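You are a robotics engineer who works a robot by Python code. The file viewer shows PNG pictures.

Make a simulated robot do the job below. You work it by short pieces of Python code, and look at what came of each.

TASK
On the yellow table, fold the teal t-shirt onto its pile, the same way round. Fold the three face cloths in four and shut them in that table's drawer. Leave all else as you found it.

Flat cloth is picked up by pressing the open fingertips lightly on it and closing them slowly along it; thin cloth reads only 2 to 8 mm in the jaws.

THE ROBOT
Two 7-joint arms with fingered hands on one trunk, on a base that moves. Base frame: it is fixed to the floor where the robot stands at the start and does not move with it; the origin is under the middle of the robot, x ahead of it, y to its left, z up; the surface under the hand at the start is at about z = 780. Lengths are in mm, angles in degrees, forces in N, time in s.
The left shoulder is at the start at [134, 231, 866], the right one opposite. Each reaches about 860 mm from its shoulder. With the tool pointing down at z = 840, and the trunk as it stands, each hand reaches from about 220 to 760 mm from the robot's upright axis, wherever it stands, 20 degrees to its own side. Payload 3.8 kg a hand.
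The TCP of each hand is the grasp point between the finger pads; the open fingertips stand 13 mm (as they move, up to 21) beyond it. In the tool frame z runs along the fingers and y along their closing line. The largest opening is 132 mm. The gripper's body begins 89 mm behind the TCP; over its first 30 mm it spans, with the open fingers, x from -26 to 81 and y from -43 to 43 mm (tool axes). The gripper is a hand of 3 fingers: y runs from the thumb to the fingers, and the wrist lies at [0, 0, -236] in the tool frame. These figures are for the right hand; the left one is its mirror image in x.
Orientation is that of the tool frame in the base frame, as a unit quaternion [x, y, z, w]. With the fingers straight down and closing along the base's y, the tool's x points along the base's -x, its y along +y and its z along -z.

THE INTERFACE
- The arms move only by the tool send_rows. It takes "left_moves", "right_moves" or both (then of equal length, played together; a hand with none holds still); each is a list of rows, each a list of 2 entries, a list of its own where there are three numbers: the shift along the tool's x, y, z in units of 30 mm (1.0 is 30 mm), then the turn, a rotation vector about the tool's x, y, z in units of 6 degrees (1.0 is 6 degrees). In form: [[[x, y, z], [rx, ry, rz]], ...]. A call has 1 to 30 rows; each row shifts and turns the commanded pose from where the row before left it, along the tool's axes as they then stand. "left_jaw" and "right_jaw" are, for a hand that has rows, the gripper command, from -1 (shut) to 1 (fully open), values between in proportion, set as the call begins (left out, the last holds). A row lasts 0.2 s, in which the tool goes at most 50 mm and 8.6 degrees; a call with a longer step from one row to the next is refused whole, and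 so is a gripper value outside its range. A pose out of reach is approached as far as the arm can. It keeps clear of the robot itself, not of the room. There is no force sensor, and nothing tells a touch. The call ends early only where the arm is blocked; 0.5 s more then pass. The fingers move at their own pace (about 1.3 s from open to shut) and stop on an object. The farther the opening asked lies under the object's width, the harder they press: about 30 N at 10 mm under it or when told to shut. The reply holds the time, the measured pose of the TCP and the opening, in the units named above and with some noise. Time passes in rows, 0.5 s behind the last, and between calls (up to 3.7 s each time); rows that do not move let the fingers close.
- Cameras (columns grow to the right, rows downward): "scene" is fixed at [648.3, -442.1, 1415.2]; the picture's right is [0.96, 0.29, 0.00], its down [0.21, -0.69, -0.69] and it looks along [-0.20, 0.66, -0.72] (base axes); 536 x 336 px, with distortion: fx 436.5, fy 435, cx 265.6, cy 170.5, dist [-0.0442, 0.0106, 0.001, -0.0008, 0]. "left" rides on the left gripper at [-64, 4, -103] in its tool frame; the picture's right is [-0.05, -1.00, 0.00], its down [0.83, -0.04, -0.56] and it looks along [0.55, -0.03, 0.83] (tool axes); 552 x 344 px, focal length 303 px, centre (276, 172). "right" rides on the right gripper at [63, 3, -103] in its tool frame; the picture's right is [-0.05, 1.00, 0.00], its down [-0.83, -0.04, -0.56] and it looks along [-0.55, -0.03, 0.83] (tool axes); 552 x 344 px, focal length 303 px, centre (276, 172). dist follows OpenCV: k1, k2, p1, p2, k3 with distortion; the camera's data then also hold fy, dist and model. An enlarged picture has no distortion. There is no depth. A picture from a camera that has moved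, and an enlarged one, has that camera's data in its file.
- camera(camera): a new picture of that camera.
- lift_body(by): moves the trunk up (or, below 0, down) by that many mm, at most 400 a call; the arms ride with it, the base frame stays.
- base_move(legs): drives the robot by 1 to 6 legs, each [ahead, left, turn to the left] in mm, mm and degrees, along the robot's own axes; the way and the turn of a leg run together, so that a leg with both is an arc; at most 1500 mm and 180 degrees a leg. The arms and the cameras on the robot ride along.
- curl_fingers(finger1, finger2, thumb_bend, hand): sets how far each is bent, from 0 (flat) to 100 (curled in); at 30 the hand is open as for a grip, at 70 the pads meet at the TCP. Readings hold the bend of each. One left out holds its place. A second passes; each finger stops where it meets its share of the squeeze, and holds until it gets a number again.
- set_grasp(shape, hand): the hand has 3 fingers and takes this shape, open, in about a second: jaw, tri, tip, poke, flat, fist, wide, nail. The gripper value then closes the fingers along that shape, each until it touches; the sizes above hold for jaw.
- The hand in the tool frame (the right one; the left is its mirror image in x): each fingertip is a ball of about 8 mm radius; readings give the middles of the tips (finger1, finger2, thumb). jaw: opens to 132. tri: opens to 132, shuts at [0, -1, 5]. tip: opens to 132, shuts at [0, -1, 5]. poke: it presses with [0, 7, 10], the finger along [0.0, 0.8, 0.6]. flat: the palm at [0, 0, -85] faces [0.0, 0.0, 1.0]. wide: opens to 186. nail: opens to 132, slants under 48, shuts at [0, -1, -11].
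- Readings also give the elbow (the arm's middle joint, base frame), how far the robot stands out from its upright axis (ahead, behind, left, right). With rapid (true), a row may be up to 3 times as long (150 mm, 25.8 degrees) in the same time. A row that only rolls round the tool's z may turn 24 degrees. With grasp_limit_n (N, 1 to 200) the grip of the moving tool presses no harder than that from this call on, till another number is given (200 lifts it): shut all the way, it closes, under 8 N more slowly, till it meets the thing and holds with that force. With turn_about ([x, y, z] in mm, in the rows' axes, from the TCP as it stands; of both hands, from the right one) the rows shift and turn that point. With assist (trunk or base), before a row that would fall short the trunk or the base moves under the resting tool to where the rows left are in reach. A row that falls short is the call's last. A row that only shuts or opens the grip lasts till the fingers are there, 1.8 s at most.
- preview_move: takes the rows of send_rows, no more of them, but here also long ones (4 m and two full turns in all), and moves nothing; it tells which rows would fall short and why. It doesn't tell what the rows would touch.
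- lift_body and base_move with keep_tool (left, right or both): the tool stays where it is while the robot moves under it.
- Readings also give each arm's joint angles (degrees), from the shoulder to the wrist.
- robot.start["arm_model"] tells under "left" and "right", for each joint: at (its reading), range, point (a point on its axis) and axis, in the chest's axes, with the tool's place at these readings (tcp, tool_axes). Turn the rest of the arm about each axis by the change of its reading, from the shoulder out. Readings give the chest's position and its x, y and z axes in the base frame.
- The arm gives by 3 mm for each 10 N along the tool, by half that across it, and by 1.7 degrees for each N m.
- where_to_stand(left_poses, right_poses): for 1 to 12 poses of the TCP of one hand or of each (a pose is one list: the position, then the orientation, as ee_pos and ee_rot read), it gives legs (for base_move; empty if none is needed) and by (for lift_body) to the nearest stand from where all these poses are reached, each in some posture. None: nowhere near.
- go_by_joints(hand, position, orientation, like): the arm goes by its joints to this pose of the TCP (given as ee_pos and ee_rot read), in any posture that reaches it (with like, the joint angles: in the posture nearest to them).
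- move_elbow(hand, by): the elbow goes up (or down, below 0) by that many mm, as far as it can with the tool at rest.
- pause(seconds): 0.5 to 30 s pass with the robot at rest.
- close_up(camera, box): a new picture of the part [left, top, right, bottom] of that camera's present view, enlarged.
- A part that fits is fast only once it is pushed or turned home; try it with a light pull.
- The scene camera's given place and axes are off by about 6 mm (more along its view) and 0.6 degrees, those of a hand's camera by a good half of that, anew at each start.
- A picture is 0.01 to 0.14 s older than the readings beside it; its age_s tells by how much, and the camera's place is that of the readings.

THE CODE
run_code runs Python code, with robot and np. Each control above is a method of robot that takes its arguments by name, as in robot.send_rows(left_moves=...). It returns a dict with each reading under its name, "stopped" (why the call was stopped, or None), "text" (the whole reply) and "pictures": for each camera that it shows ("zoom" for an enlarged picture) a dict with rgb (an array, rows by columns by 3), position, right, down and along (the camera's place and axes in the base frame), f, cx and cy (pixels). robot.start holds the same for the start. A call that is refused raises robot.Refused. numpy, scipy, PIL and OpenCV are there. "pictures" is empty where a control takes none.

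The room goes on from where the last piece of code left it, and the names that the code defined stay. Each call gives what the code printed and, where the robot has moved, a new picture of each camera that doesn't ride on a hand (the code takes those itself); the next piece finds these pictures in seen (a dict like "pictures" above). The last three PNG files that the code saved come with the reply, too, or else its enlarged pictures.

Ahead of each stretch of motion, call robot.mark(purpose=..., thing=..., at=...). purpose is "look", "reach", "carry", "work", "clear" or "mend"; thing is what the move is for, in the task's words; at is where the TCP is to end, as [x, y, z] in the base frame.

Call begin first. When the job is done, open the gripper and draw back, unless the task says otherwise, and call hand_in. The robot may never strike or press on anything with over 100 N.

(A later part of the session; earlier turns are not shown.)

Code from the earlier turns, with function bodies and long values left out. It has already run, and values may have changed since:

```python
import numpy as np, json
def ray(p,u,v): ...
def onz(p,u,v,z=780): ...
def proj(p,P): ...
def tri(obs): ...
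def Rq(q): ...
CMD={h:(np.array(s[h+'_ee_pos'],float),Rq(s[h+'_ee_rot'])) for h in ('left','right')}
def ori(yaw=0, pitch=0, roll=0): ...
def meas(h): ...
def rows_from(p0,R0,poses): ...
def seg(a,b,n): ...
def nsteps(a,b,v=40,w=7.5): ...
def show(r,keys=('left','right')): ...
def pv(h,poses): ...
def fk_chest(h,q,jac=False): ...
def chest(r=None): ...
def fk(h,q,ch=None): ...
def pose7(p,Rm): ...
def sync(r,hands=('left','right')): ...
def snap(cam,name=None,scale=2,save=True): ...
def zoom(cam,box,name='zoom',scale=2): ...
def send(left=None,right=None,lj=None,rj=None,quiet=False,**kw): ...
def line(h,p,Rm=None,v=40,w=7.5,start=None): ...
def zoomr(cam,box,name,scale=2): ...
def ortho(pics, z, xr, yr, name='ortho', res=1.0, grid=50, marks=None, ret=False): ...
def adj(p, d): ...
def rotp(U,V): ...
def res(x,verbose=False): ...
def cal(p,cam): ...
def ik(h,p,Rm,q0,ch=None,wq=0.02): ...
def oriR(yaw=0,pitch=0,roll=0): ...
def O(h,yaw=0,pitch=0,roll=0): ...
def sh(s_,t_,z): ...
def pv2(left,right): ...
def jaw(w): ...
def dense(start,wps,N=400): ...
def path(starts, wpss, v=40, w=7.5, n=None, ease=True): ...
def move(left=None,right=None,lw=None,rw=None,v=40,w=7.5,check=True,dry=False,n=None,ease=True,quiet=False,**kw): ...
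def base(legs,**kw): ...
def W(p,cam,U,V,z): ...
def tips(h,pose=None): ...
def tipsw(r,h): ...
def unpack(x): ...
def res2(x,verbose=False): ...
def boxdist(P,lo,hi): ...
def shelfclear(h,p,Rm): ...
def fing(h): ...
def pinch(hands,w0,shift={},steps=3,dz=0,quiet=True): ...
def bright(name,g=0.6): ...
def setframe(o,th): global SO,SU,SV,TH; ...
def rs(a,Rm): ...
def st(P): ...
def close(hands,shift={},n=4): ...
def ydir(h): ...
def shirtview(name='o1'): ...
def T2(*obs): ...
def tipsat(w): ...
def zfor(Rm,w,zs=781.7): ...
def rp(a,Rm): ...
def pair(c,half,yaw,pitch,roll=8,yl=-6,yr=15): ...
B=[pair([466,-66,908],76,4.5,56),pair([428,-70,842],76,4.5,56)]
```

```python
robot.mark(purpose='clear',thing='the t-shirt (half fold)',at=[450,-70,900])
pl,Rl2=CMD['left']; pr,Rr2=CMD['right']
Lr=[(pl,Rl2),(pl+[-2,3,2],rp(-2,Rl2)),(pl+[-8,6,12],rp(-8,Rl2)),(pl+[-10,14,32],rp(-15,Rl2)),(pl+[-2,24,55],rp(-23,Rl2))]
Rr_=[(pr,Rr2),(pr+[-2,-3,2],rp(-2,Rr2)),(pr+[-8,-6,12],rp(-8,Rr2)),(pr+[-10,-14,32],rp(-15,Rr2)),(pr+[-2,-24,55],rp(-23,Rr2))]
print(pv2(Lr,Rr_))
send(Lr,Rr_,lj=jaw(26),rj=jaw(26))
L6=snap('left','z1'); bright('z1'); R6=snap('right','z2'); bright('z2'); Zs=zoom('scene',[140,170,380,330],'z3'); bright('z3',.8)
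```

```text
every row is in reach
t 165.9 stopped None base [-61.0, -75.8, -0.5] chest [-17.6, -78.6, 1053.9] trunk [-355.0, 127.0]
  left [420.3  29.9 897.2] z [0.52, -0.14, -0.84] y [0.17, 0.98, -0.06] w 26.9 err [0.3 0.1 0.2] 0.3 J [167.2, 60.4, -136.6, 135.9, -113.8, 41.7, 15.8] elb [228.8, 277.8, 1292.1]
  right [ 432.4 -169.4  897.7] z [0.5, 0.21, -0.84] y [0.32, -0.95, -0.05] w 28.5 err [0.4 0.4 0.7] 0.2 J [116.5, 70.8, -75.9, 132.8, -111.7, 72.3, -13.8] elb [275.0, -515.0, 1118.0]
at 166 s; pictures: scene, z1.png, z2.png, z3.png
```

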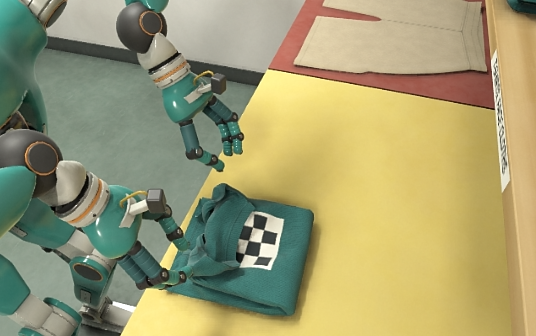

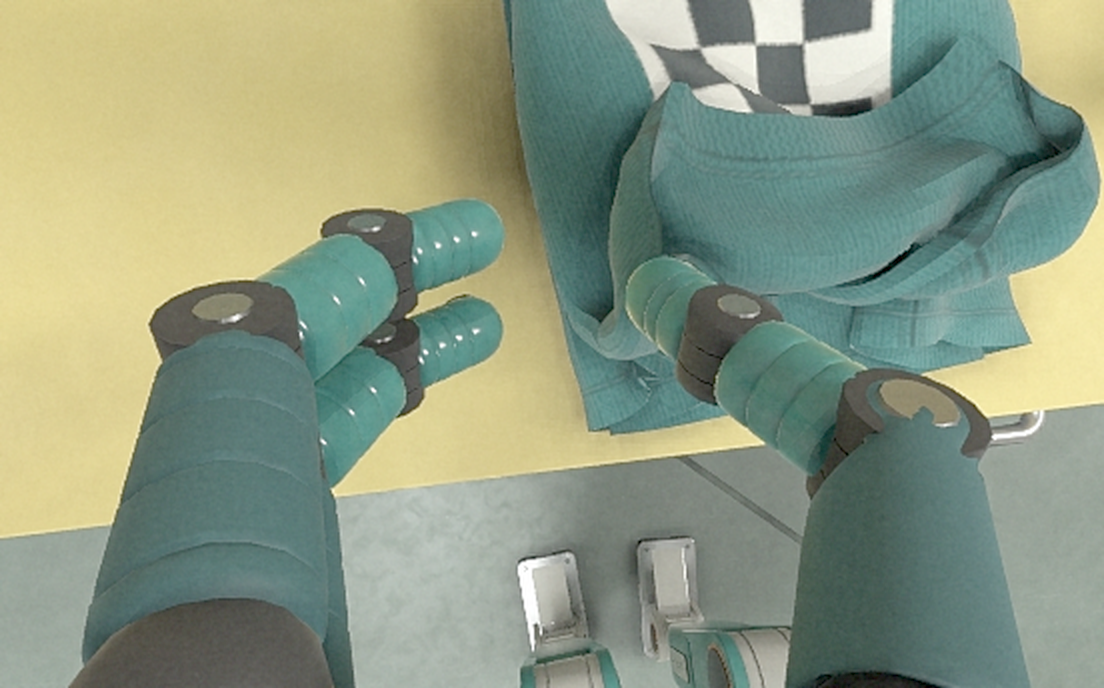

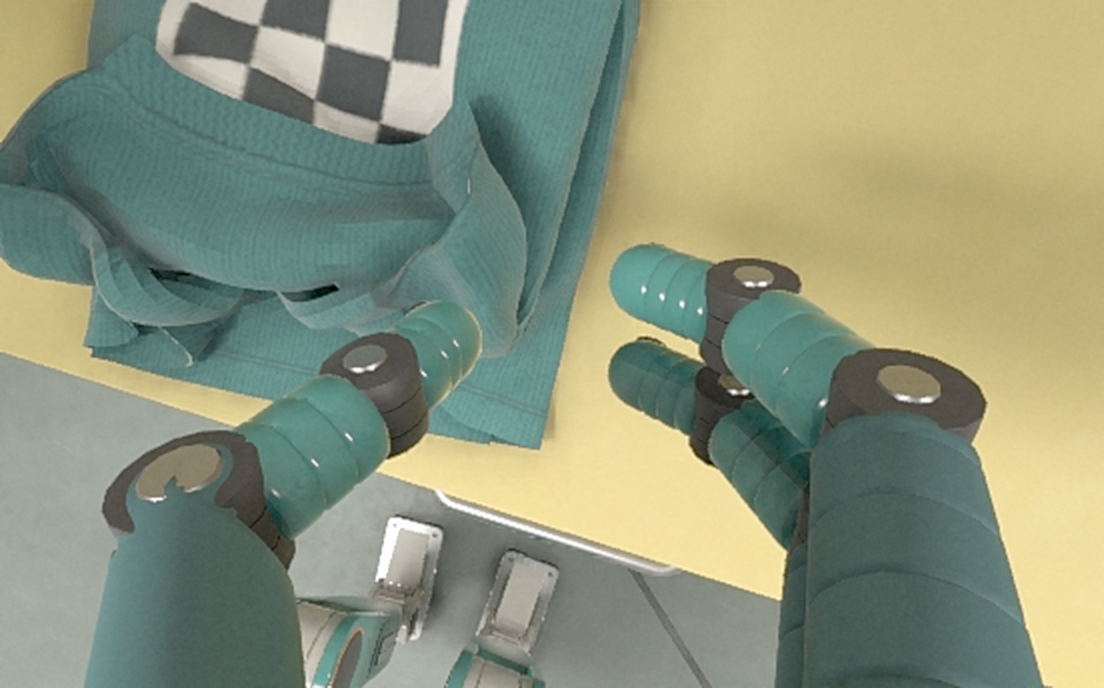

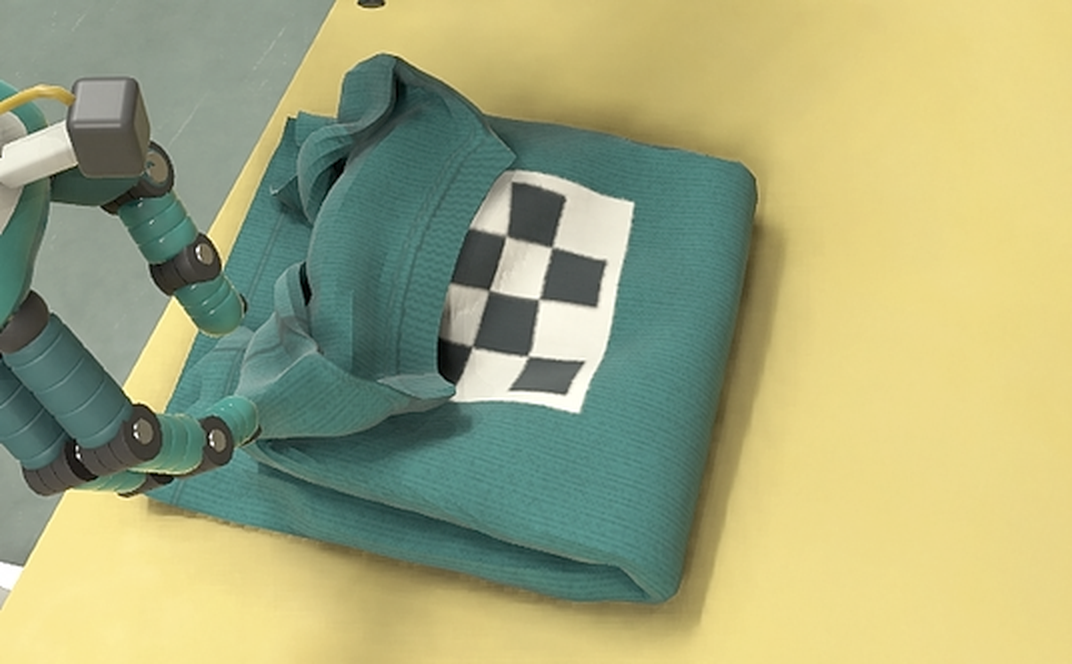

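```python
Zs=zoom('scene',[140,170,380,330],'z3')
for n,o in (('collar tip L',((Zs,'scene',517,163),(L6,'left',674,82),(R6,'right',138,34))),('print mid',((Zs,'scene',540,300),(R6,'right',327,38))),('print mid2',((Zs,'scene',552,247),(R6,'right',262,25))),('hemR',((Zs,'scene',147,494),(L6,'left',1031,344),(R6,'right',541,450))),('hemL',((Zs,'scene',287,119),(L6,'left',590,431),(R6,'right',86,346))),('p3',((Zs,'scene',531,354),(R6,'right',391,60)))):
    X,e=T2(*o); print(n,X,np.round(e,1))
for U,V,z in ((756,180,800),(680,590,795),(635,202,815),(581,412,815),(440,340,830),(260,465,810),(600,570,808),(520,122,805)): print((U,V),W(Zs,'scene',U,V,z))
```

```text
collar tip L [487.7 -15.5 839.5] [2.7 2.2 2.1]
print mid [512.7 -56.1 807.5] [0.6 0.6]
print mid2 [510.2 -32.4 810.5] [0.1 0.1]
hemR [ 386.5 -172.7  786.6] [3.6 2.7 0.9]
hemL [372.   15.3 791.6] [3.  0.9 2.2]
p3 [514.8 -76.1 797.2] [0.1 0.1]
(756, 180) [582.   34.1 800. ]
(680, 590) [ 596.7 -153.9  795. ]
(635, 202) [537.6  -3.6 815. ]
(581, 412) [ 544.4 -105.4  815. ]
(440, 340) [486.3 -99.8 830. ]
(260, 465) [ 434.9 -159.3  810. ]
(600, 570) [ 568.3 -161.1  808. ]
(520, 122) [475.5  31.3 805. ]
at 166 s; pictures: z3.png
```

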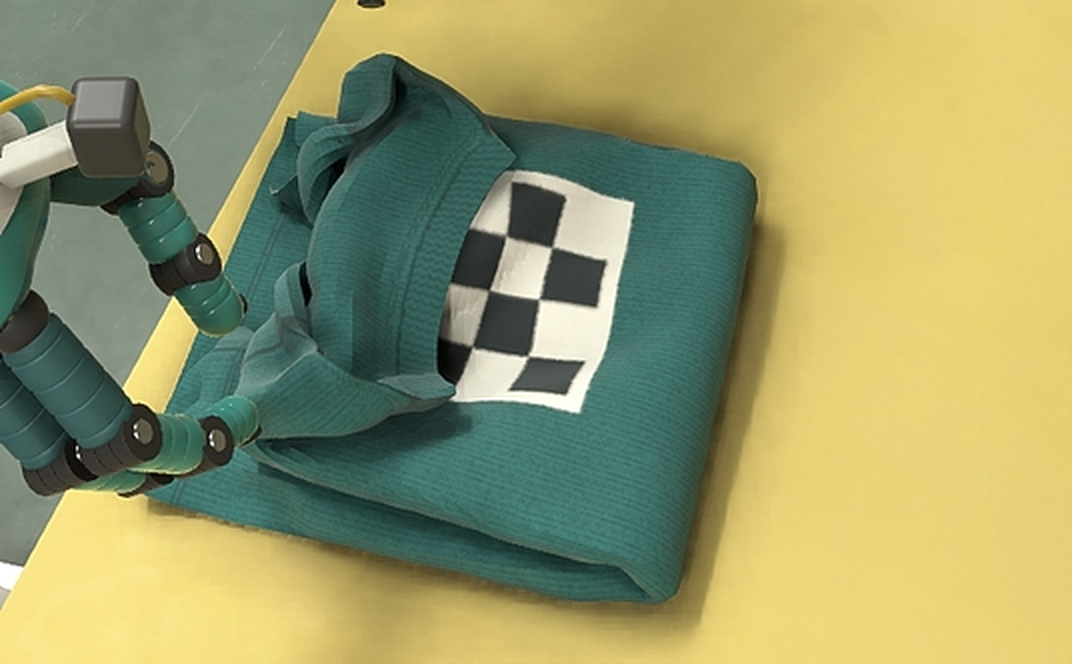

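```python
robot.mark(purpose='reach',thing='the folded t-shirt',at=[538,-62,802])
base([[140,20,0]])
Lw=[([545,-30,880],O('left',-12,8,-2)),([538,-60,845],O('left',-16,0,0)),([538,-60,803],O('left',-16,0,0))]
Rw=[([560,-240,905],O('right',10,25,4)),([545,-300,905],O('right',6,20,0)),([540,-320,905],O('right',4,20,0))]
move(Lw,Rw,lw=116,v=28)
p,Rm=CMD['left']
print(pv2([(p,O('left',-16+a,0,0)) for a in (40,80,120,150,176)],None))
L6=snap('left','z1'); bright('z1'); Zs=zoom('scene',[140,170,380,330],'z3'); bright('z3',.8)
```

```text
t 168.0 stopped None base [77.4, -60.8, -0.2] chest [121.7, -59.6, 1054.0] trunk [-355.0, 127.0]
  left [559.5  49.  896.8] z [0.52, -0.14, -0.84] y [0.17, 0.98, -0.06] w 26.9 err [0. 0. 0.] 0.0 J [167.0, 60.5, -136.6, 136.0, -114.2, 41.7, 16.1] elb [369.1, 297.9, 1291.1]
  right [ 572.1 -150.9  897.8] z [0.5, 0.21, -0.84] y [0.32, -0.95, -0.05] w 28.5 err [0. 0. 0.] 0.0 J [116.5, 70.8, -75.9, 132.8, -111.8, 72.4, -13.8] elb [414.0, -495.9, 1118.0]
stands out [530.0, 280.0, 430.0, 500.0]
t 170.9 stopped None base [77.6, -60.7, -0.2] chest [122.1, -59.5, 1053.7] trunk [-355.0, 127.0]
  left [538.3 -59.7 803.3] z [-0.0, -0.01, -1.0] y [0.28, 0.96, -0.01] w 115.0 err [0.3 0.3 0.3] 0.3 J [140.5, 38.8, -112.6, 101.9, -68.4, 57.7, -25.5] elb [468.9, 192.2, 1188.0]
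  right [ 539.  -320.3  904.9] z [0.34, 0.03, -0.94] y [0.07, -1.0, -0.0] w 28.5 err [-1.  -0.3 -0.1] 0.2 J [114.2, 96.4, -73.9, 133.7, -92.5, 76.1, -27.6] elb [299.1, -578.9, 1139.1]
every row is in reach
at 171 s; pictures: scene, z1.png, z3.png
```

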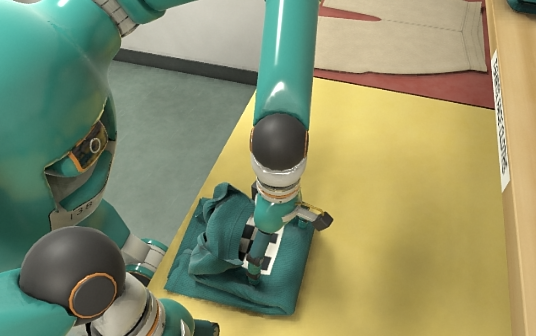

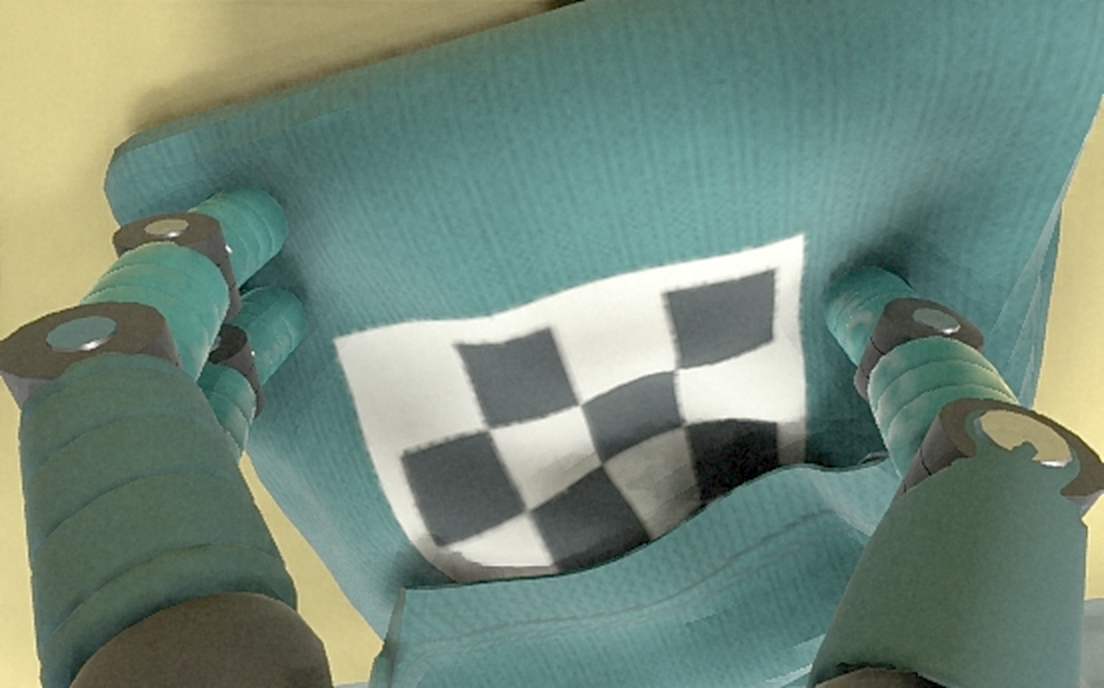

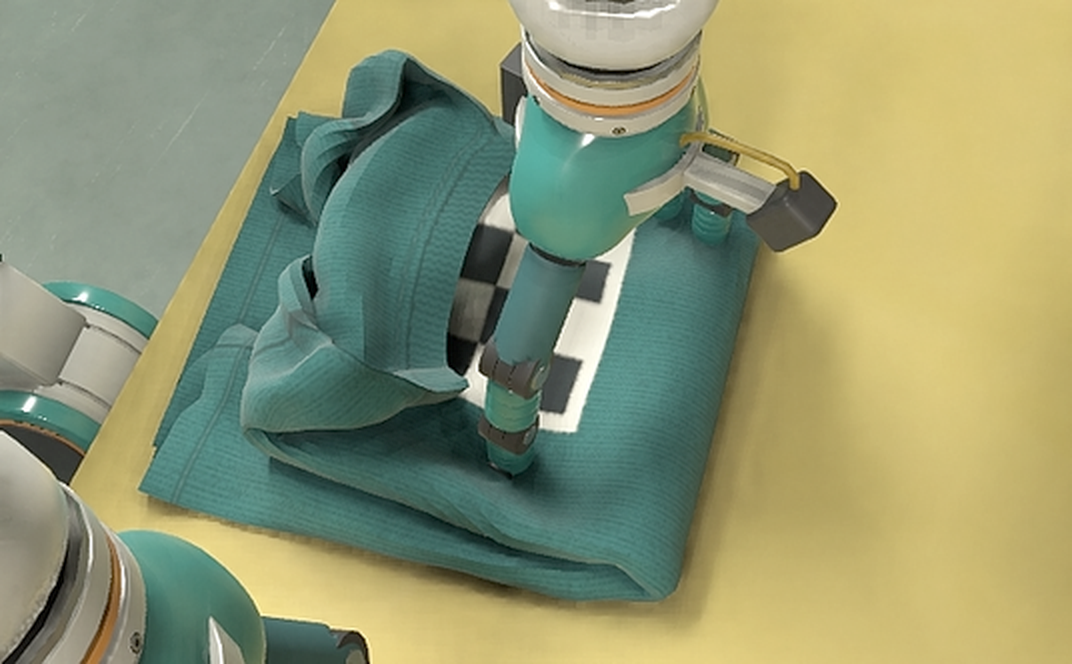

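```python
robot.mark(purpose='work',thing='the folded t-shirt (half turn)',at=[530,-45,802])
move(left=[([538,-57,801.5],O('left',20,0,0))],w=7,v=20)
L6=snap('left','z1'); bright('z1'); Zs=zoom('scene',[140,170,400,336],'z3'); bright('z3',.8)
```

```text
t 172.9 stopped None base [77.6, -60.7, -0.2] chest [122.3, -59.6, 1053.0] trunk [-355.0, 127.0]
  left [539.  -56.8 802. ] z [-0.0, 0.0, -1.0] y [-0.35, 0.94, 0.0] w 115.8 err [1.  0.2 0.5] 0.4 J [144.3, 37.1, -117.8, 101.6, -63.9, 54.0, 8.2] elb [462.9, 180.0, 1203.1]
at 173 s; pictures: scene, z1.png, z3.png
```

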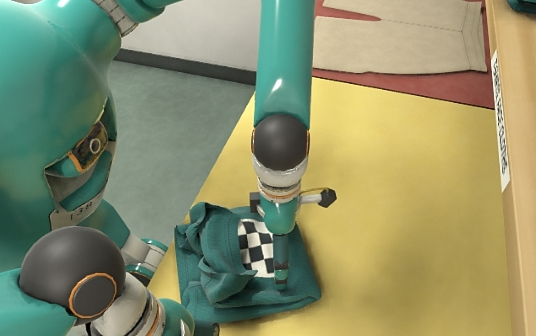

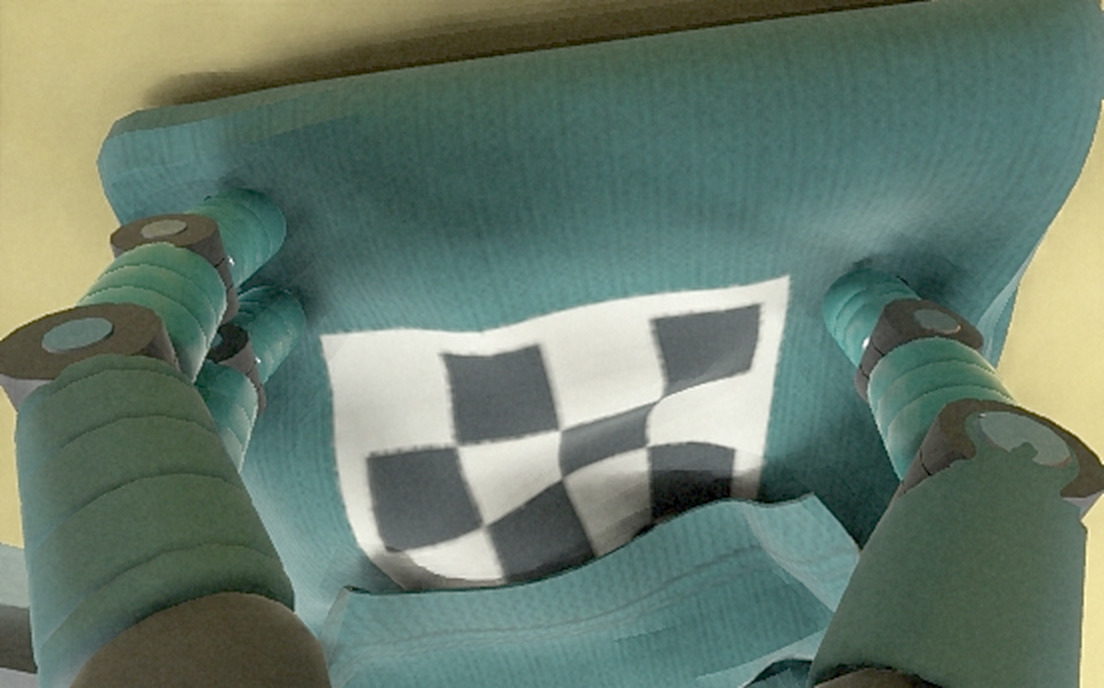

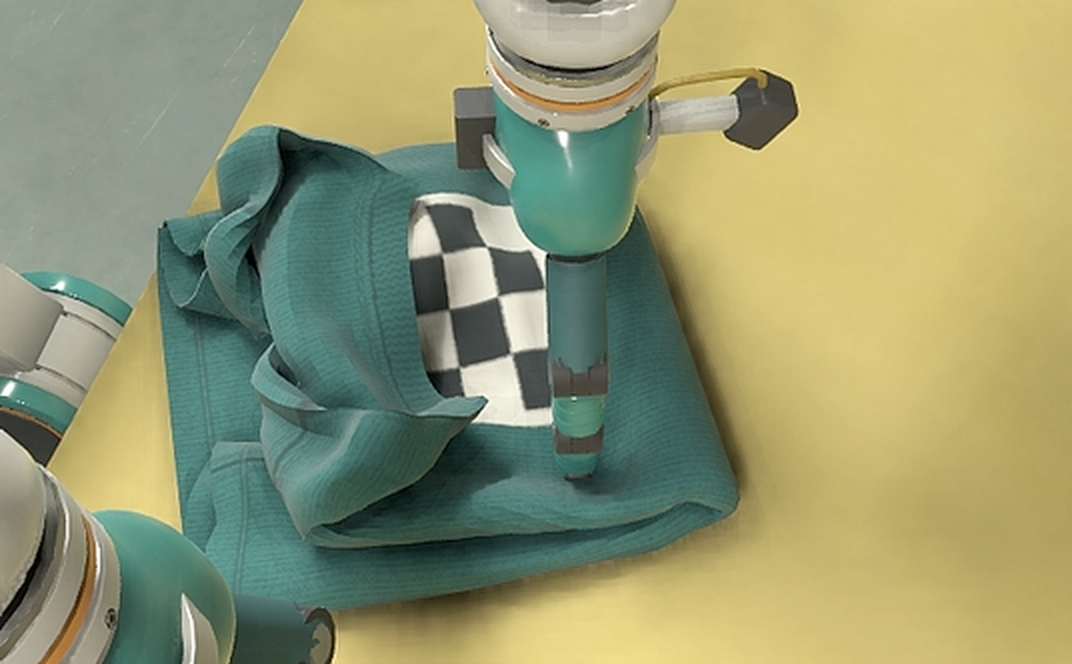

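```python
move(left=[([536,-52,801],O('left',90,0,0)),([530,-45,801],O('left',166,0,0))],w=7.5,v=20)
L6=snap('left','z1'); bright('z1'); Zs=zoom('scene',[180,150,440,336],'z3'); bright('z3',.8)
ortho([cal(Zs,'scene')],795,(380,760),(-220,130),'o1',res=0.5); bright('o1',.7)
```

```text
t 178.0 stopped None base [77.6, -60.7, -0.2] chest [122.2, -59.6, 1053.5] trunk [-355.0, 127.0]
  left [530.3 -45.  801.4] z [-0.0, 0.0, -1.0] y [-0.24, -0.97, 0.0] w 116.6 err [0.3 0.  0.4] 0.3 J [151.7, 34.4, -128.0, 104.8, -55.7, 45.3, 149.4] elb [445.0, 162.0, 1235.8]
at 178 s; pictures: scene, z1.png, z3.png, o1.png
```

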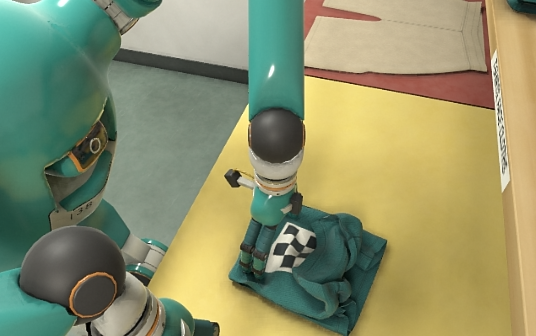

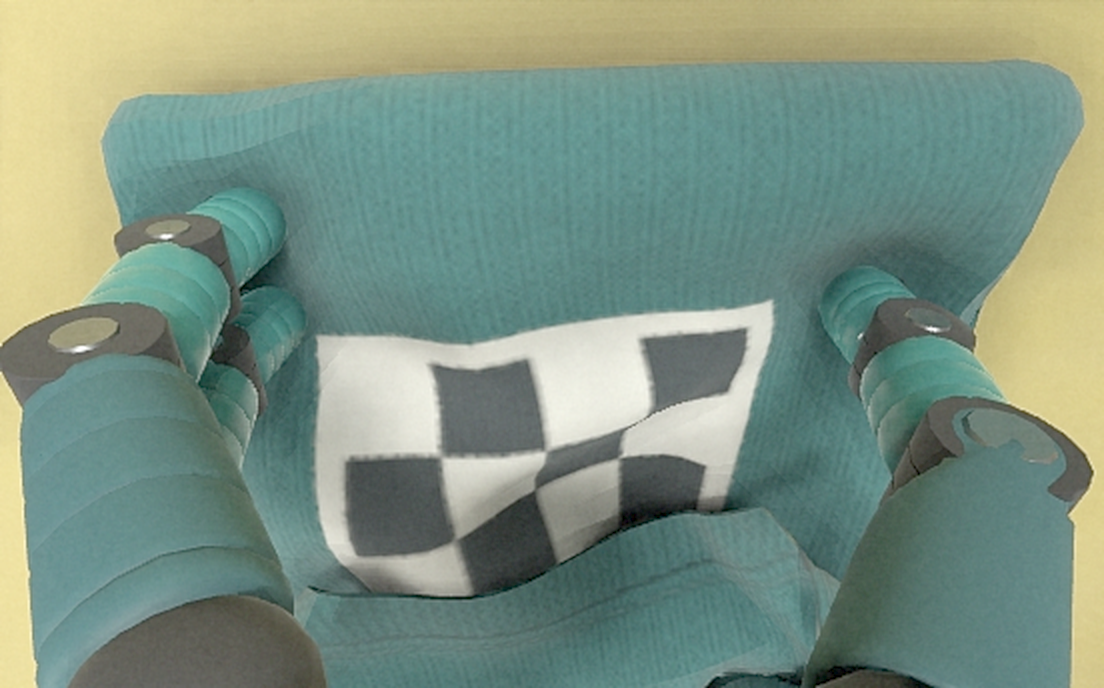

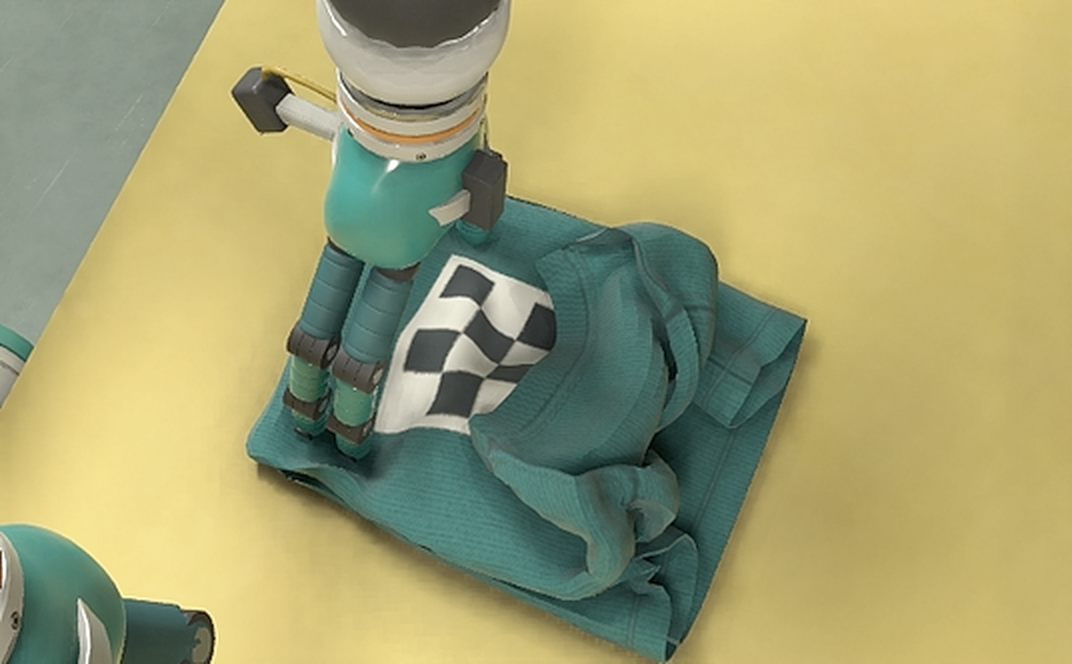

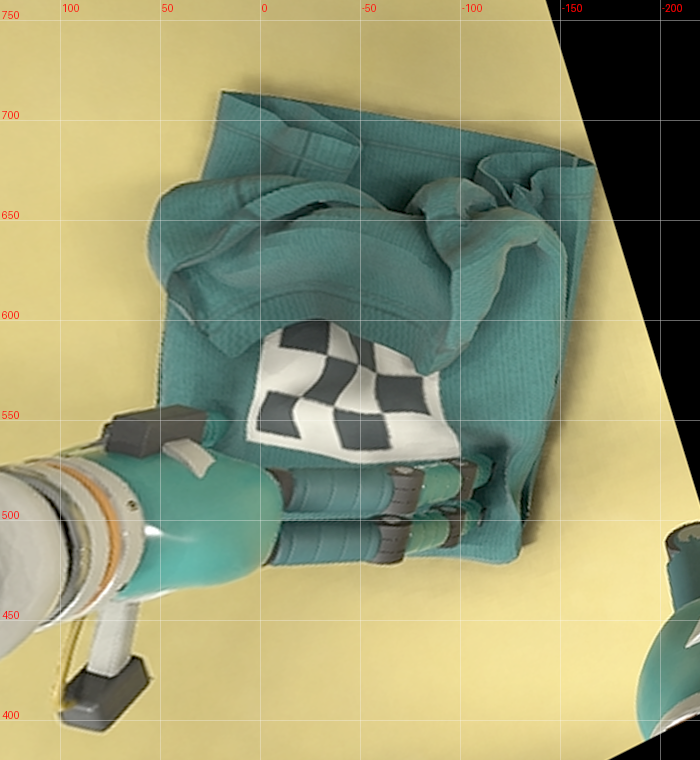

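```python
move(left=[([530,-45,801],O('left',177,0,0))],w=6,v=20)
robot.mark(purpose='reach',thing="the t-shirt's collar",at=[560,0,880])
p,Rm=CMD['left']
send(left=[(p+[0,0,15],Rm),(p+[0,0,55],Rm),(p+[0,0,85],Rm)])
p=CMD['left'][0]
send(left=[(p,O('left',177-a,0,0)) for a in (12,35,58,81,104,127,145)],lj=jaw(20))
Zs=zoom('scene',[180,150,440,336],'z3'); bright('z3',.8); L6=snap('left','z1'); bright('z1')
ortho([cal(Zs,'scene')],795,(380,760),(-220,130),'o1',res=0.5); bright('o1',.7)
```

```text
t 179.3 stopped None base [77.6, -60.7, -0.2] chest [122.3, -59.5, 1053.5] trunk [-355.0, 127.0]
  left [530.2 -44.9 801.6] z [-0.0, -0.0, -1.0] y [-0.05, -1.0, 0.0] w 116.2 err [0.2 0.1 0.6] 0.3 J [153.1, 33.5, -130.0, 105.0, -53.4, 43.4, 159.2] elb [442.1, 156.0, 1242.1]
t 180.4 stopped None base [77.6, -60.7, -0.2] chest [122.5, -59.5, 1053.0] trunk [-355.0, 127.0]
  left [530.6 -44.7 885.4] z [-0.0, -0.0, -1.0] y [-0.05, -1.0, 0.0] w 116.2 err [ 0.6  0.3 -0.6] 0.2 J [158.0, 40.9, -122.3, 104.5, -50.5, 56.4, 157.2] elb [421.1, 191.0, 1271.0]
t 182.3 stopped None base [77.6, -60.7, -0.2] chest [122.1, -59.4, 1053.8] trunk [-355.0, 127.0]
  left [530.7 -45.  885.7] z [0.0, -0.0, -1.0] y [-0.53, 0.85, -0.0] w 23.4 err [ 0.7  0.  -0.3] 0.2 J [140.6, 47.1, -99.1, 104.9, -67.8, 72.6, 22.7] elb [457.9, 234.9, 1199.8]
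at 182 s; pictures: scene, z3.png, z1.png, o1.png
```

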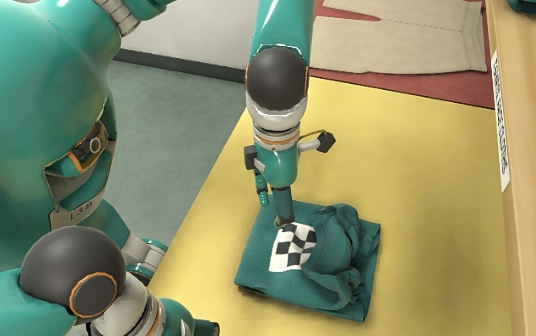

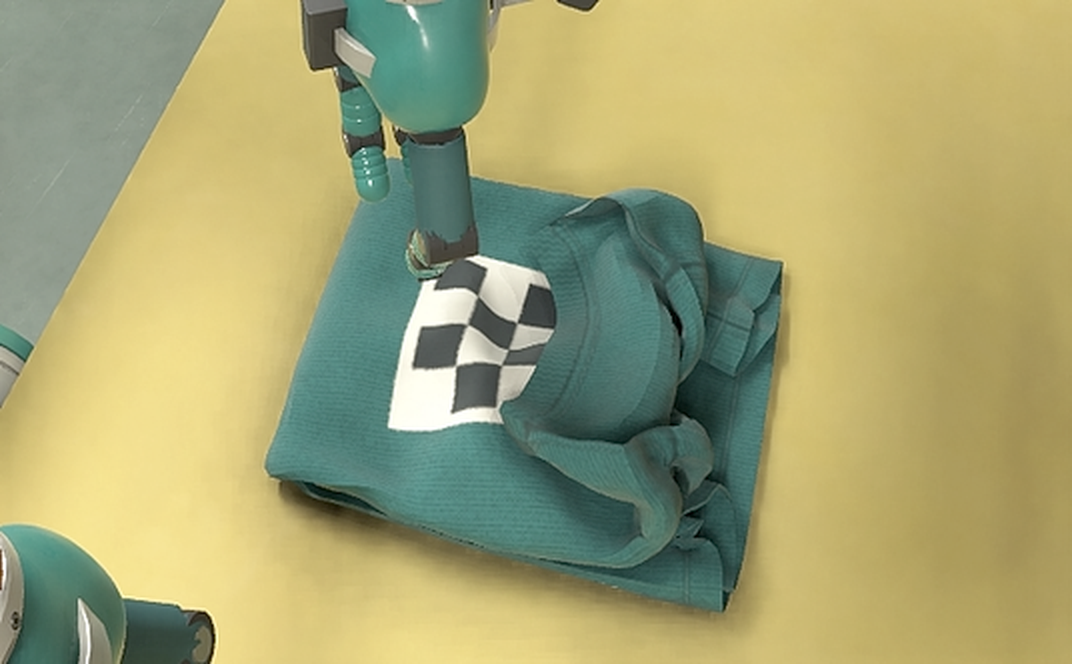

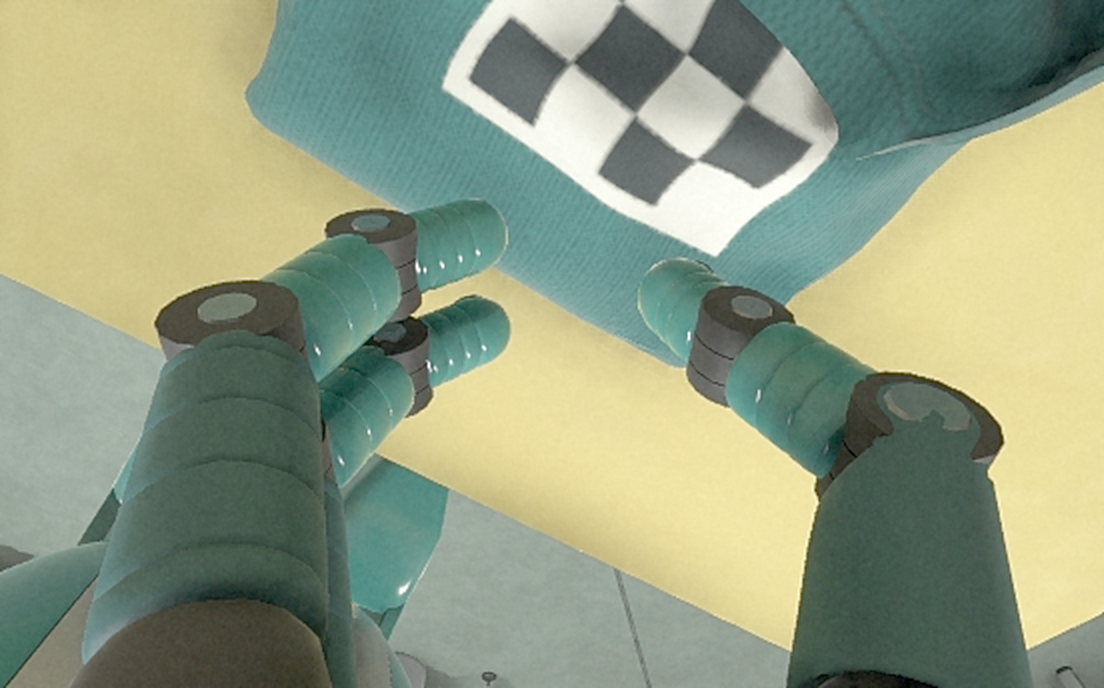

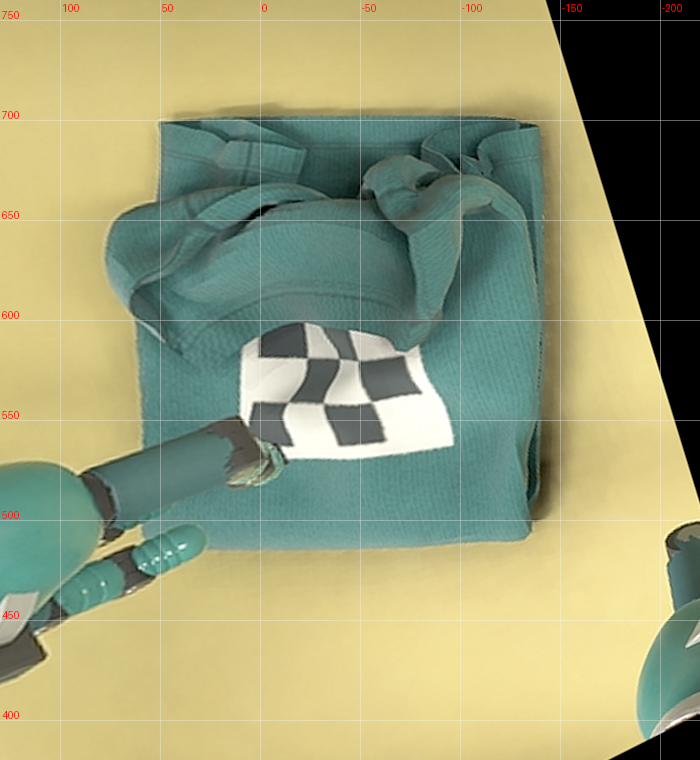

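```python
robot.mark(purpose='reach',thing="the t-shirt's collar",at=[560,-46,828])
move(left=[([535,-45,870],O('left',10,22,0)),([560,-46,830],O('left',0,42,0))],lw=56,v=25)
L6=snap('left','z1'); bright('z1'); Zs=zoom('scene',[200,150,460,336],'z3'); bright('z3',.8)
```

```text
t 184.6 stopped None base [77.6, -60.7, -0.2] chest [122.2, -59.3, 1053.4] trunk [-355.0, 127.0]
  left [560.4 -46.3 829.6] z [0.67, 0.0, -0.74] y [0.0, 1.0, 0.0] w 55.8 err [ 0.4 -0.3 -0.4] 0.3 J [143.6, 35.5, -115.2, 127.9, -125.6, 73.2, 44.0] elb [464.1, 171.1, 1200.1]
at 185 s; pictures: scene, z1.png, z3.png
```

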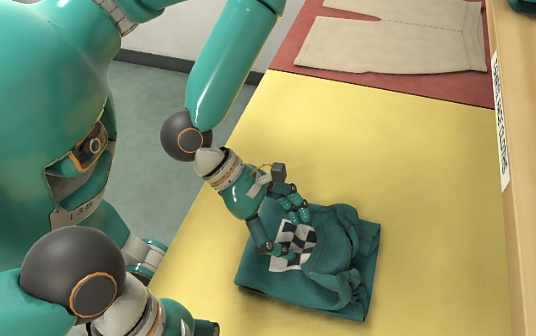

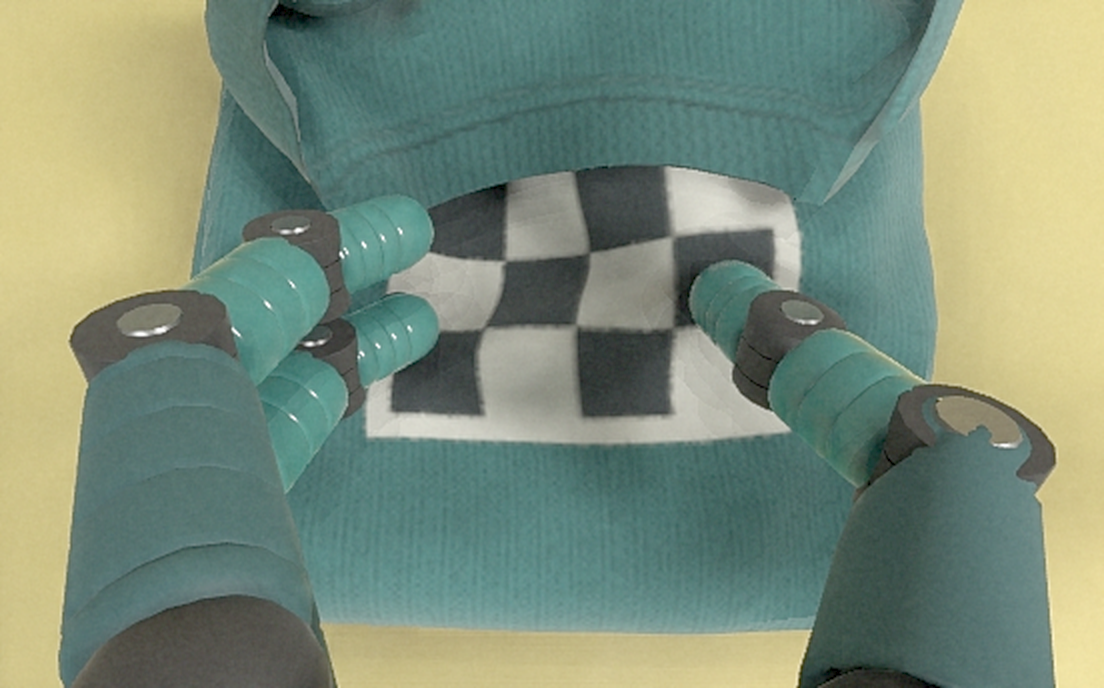

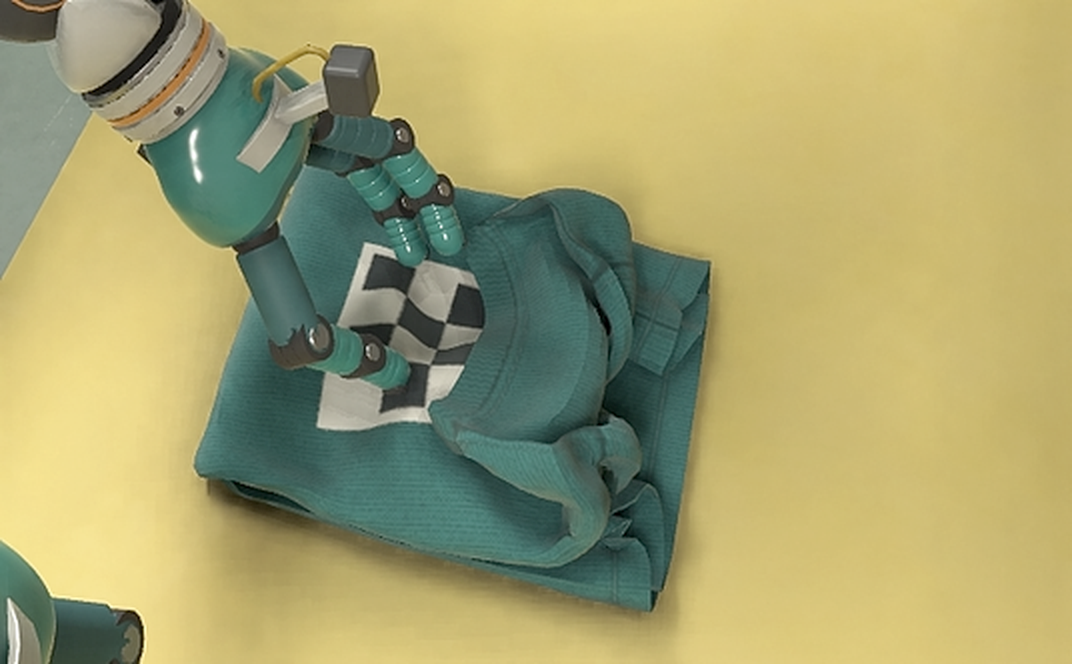

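```python
for n,a,b in (('tipL',(325,205),(468,232)),('tipR',(820,205),(432,403)),('p1',(590,253),(444,326)),('p2',(675,238),(431,364)),('p3',(505,260),(452,287)),('p4',(580,327),(396,322)),('p5',(365,437),(365,241))):
    X,e=T2((L6,'left',*a),(Zs,'scene',*b)); print(n,X,np.round(e,1))
print(tips('left'))
```

```text
tipL [582.    9.4 824.5] [0.8 0.8]
tipR [586.2 -96.  836.4] [3.8 3.8]
p1 [579.1 -48.4 823.1] [5.7 5.7]
p2 [580.7 -68.8 824. ] [2.9 2.9]
p3 [577.  -28.5 824.9] [6.9 6.9]
p4 [559.6 -48.6 820.3] [2.4 2.4]
p5 [532.   -0.2 811. ] [1.8 1.8]
[[572.1 -10.1 834.1]
 [554.9 -10.4 817.2]
 [563.2 -83.3 826.3]]
at 185 s; pictures: none, as the robot has not moved
```

```python
robot.mark(purpose='work',thing="the t-shirt's collar",at=[745,-48,835])
move(left=[([572,-52,818],O('left',0,36,0)),([606,-52,819],O('left',0,40,0)),([622,-51,838],O('left',0,42,0))],lw=42,v=14)
L6=snap('left','z1'); bright('z1'); Zs=zoom('scene',[200,150,460,336],'z3'); bright('z3',.8)
```

```text
t 186.5 stopped None base [77.6, -60.7, -0.2] chest [122.2, -59.5, 1053.5] trunk [-355.0, 127.0]
  left [622.5 -51.2 837.7] z [0.67, 0.0, -0.75] y [-0.0, 1.0, -0.0] w 42.1 err [ 0.5 -0.2 -0.3] 0.2 J [142.9, 37.7, -115.9, 116.9, -123.3, 65.8, 32.9] elb [464.9, 185.1, 1197.9]
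at 186 s; pictures: scene, z1.png, z3.png
```

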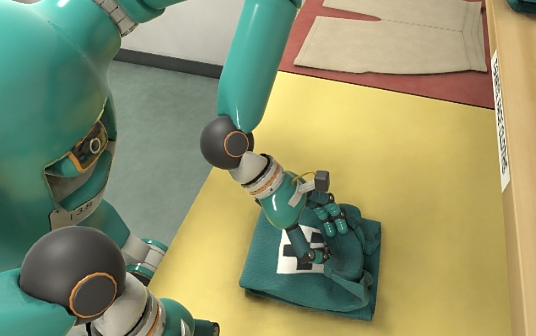

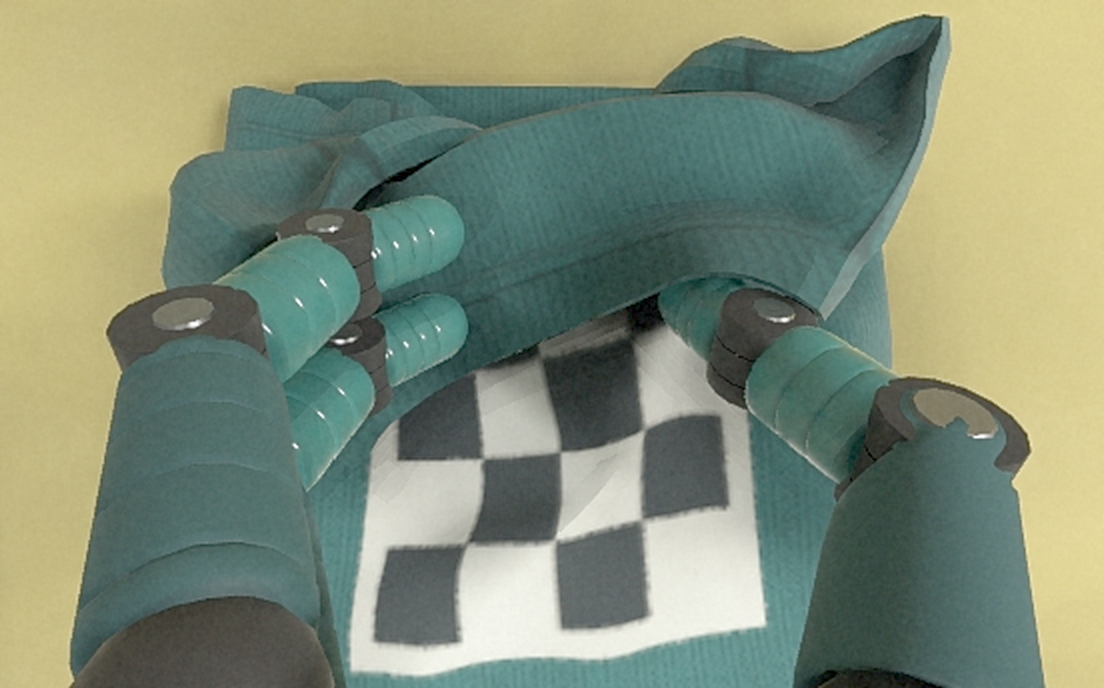

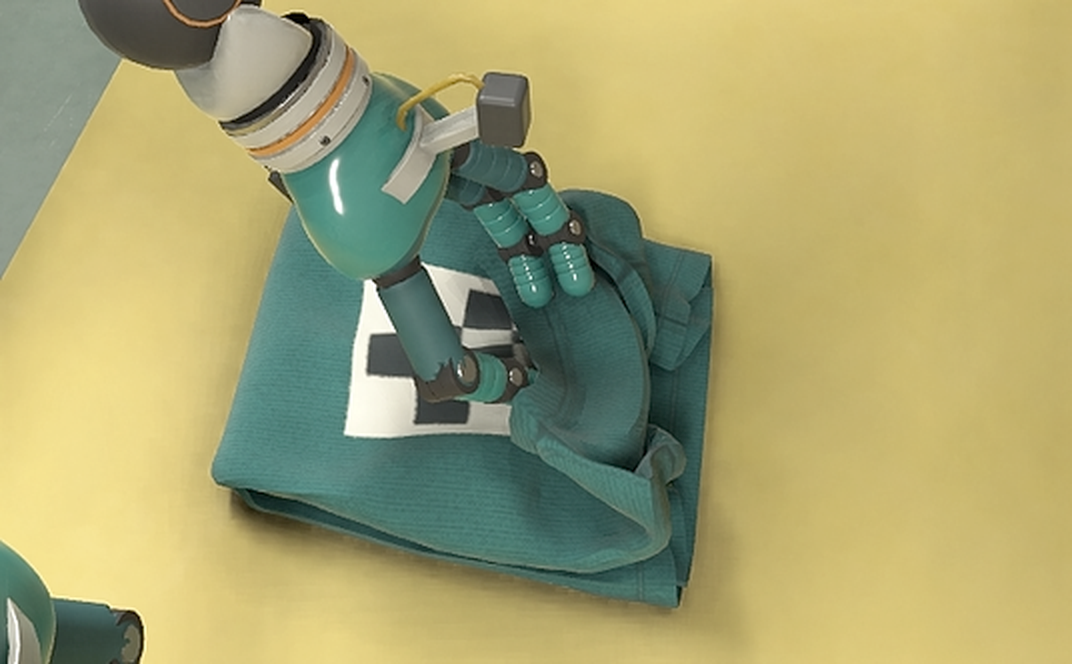

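```python
close(['left'],{'left':[4,4,0]},n=4)
snap('left','z2'); bright('z2')
move(left=[([640,-46,868],O('left',0,36,0))],v=14); print(fing('left'))
L6=snap('left','z1'); bright('z1'); Zs=zoom('scene',[200,150,460,336],'z3'); bright('z3',.8)
```

```text
t 187.8 stopped None base [77.6, -60.7, -0.2] chest [122.2, -59.4, 1053.5] trunk [-355.0, 127.0]
  left [626.6 -46.3 837.9] z [0.67, 0.0, -0.74] y [-0.0, 1.0, -0.0] w 4.3 err [ 0.6  0.7 -0.1] 0.1 J [142.7, 38.6, -116.2, 116.8, -123.7, 65.3, 32.2] elb [464.9, 190.1, 1196.9]
left ([[-12.2, 11.9, 6.9], [12.1, 10.8, 5.7], [-0.1, -12.2, 4.3]], [68.0, 68.0, 68.0])
t 190.1 stopped None base [77.6, -60.7, -0.2] chest [122.3, -59.3, 1053.5] trunk [-355.0, 127.0]
  left [640.9 -45.9 868.1] z [0.59, 0.0, -0.81] y [-0.0, 1.0, -0.0] w 0.0 err [0.9 0.1 0.1] 0.1 J [146.2, 41.6, -114.5, 111.2, -110.0, 60.3, 18.7] elb [454.0, 202.1, 1218.0]
([[-12.8, 1.7, 5.1], [11.7, -3.4, 2.1], [0.3, 0.0, 0.8]], [72.0, 75.0, 70.0])
at 190 s; pictures: scene, z2.png, z1.png, z3.png
```

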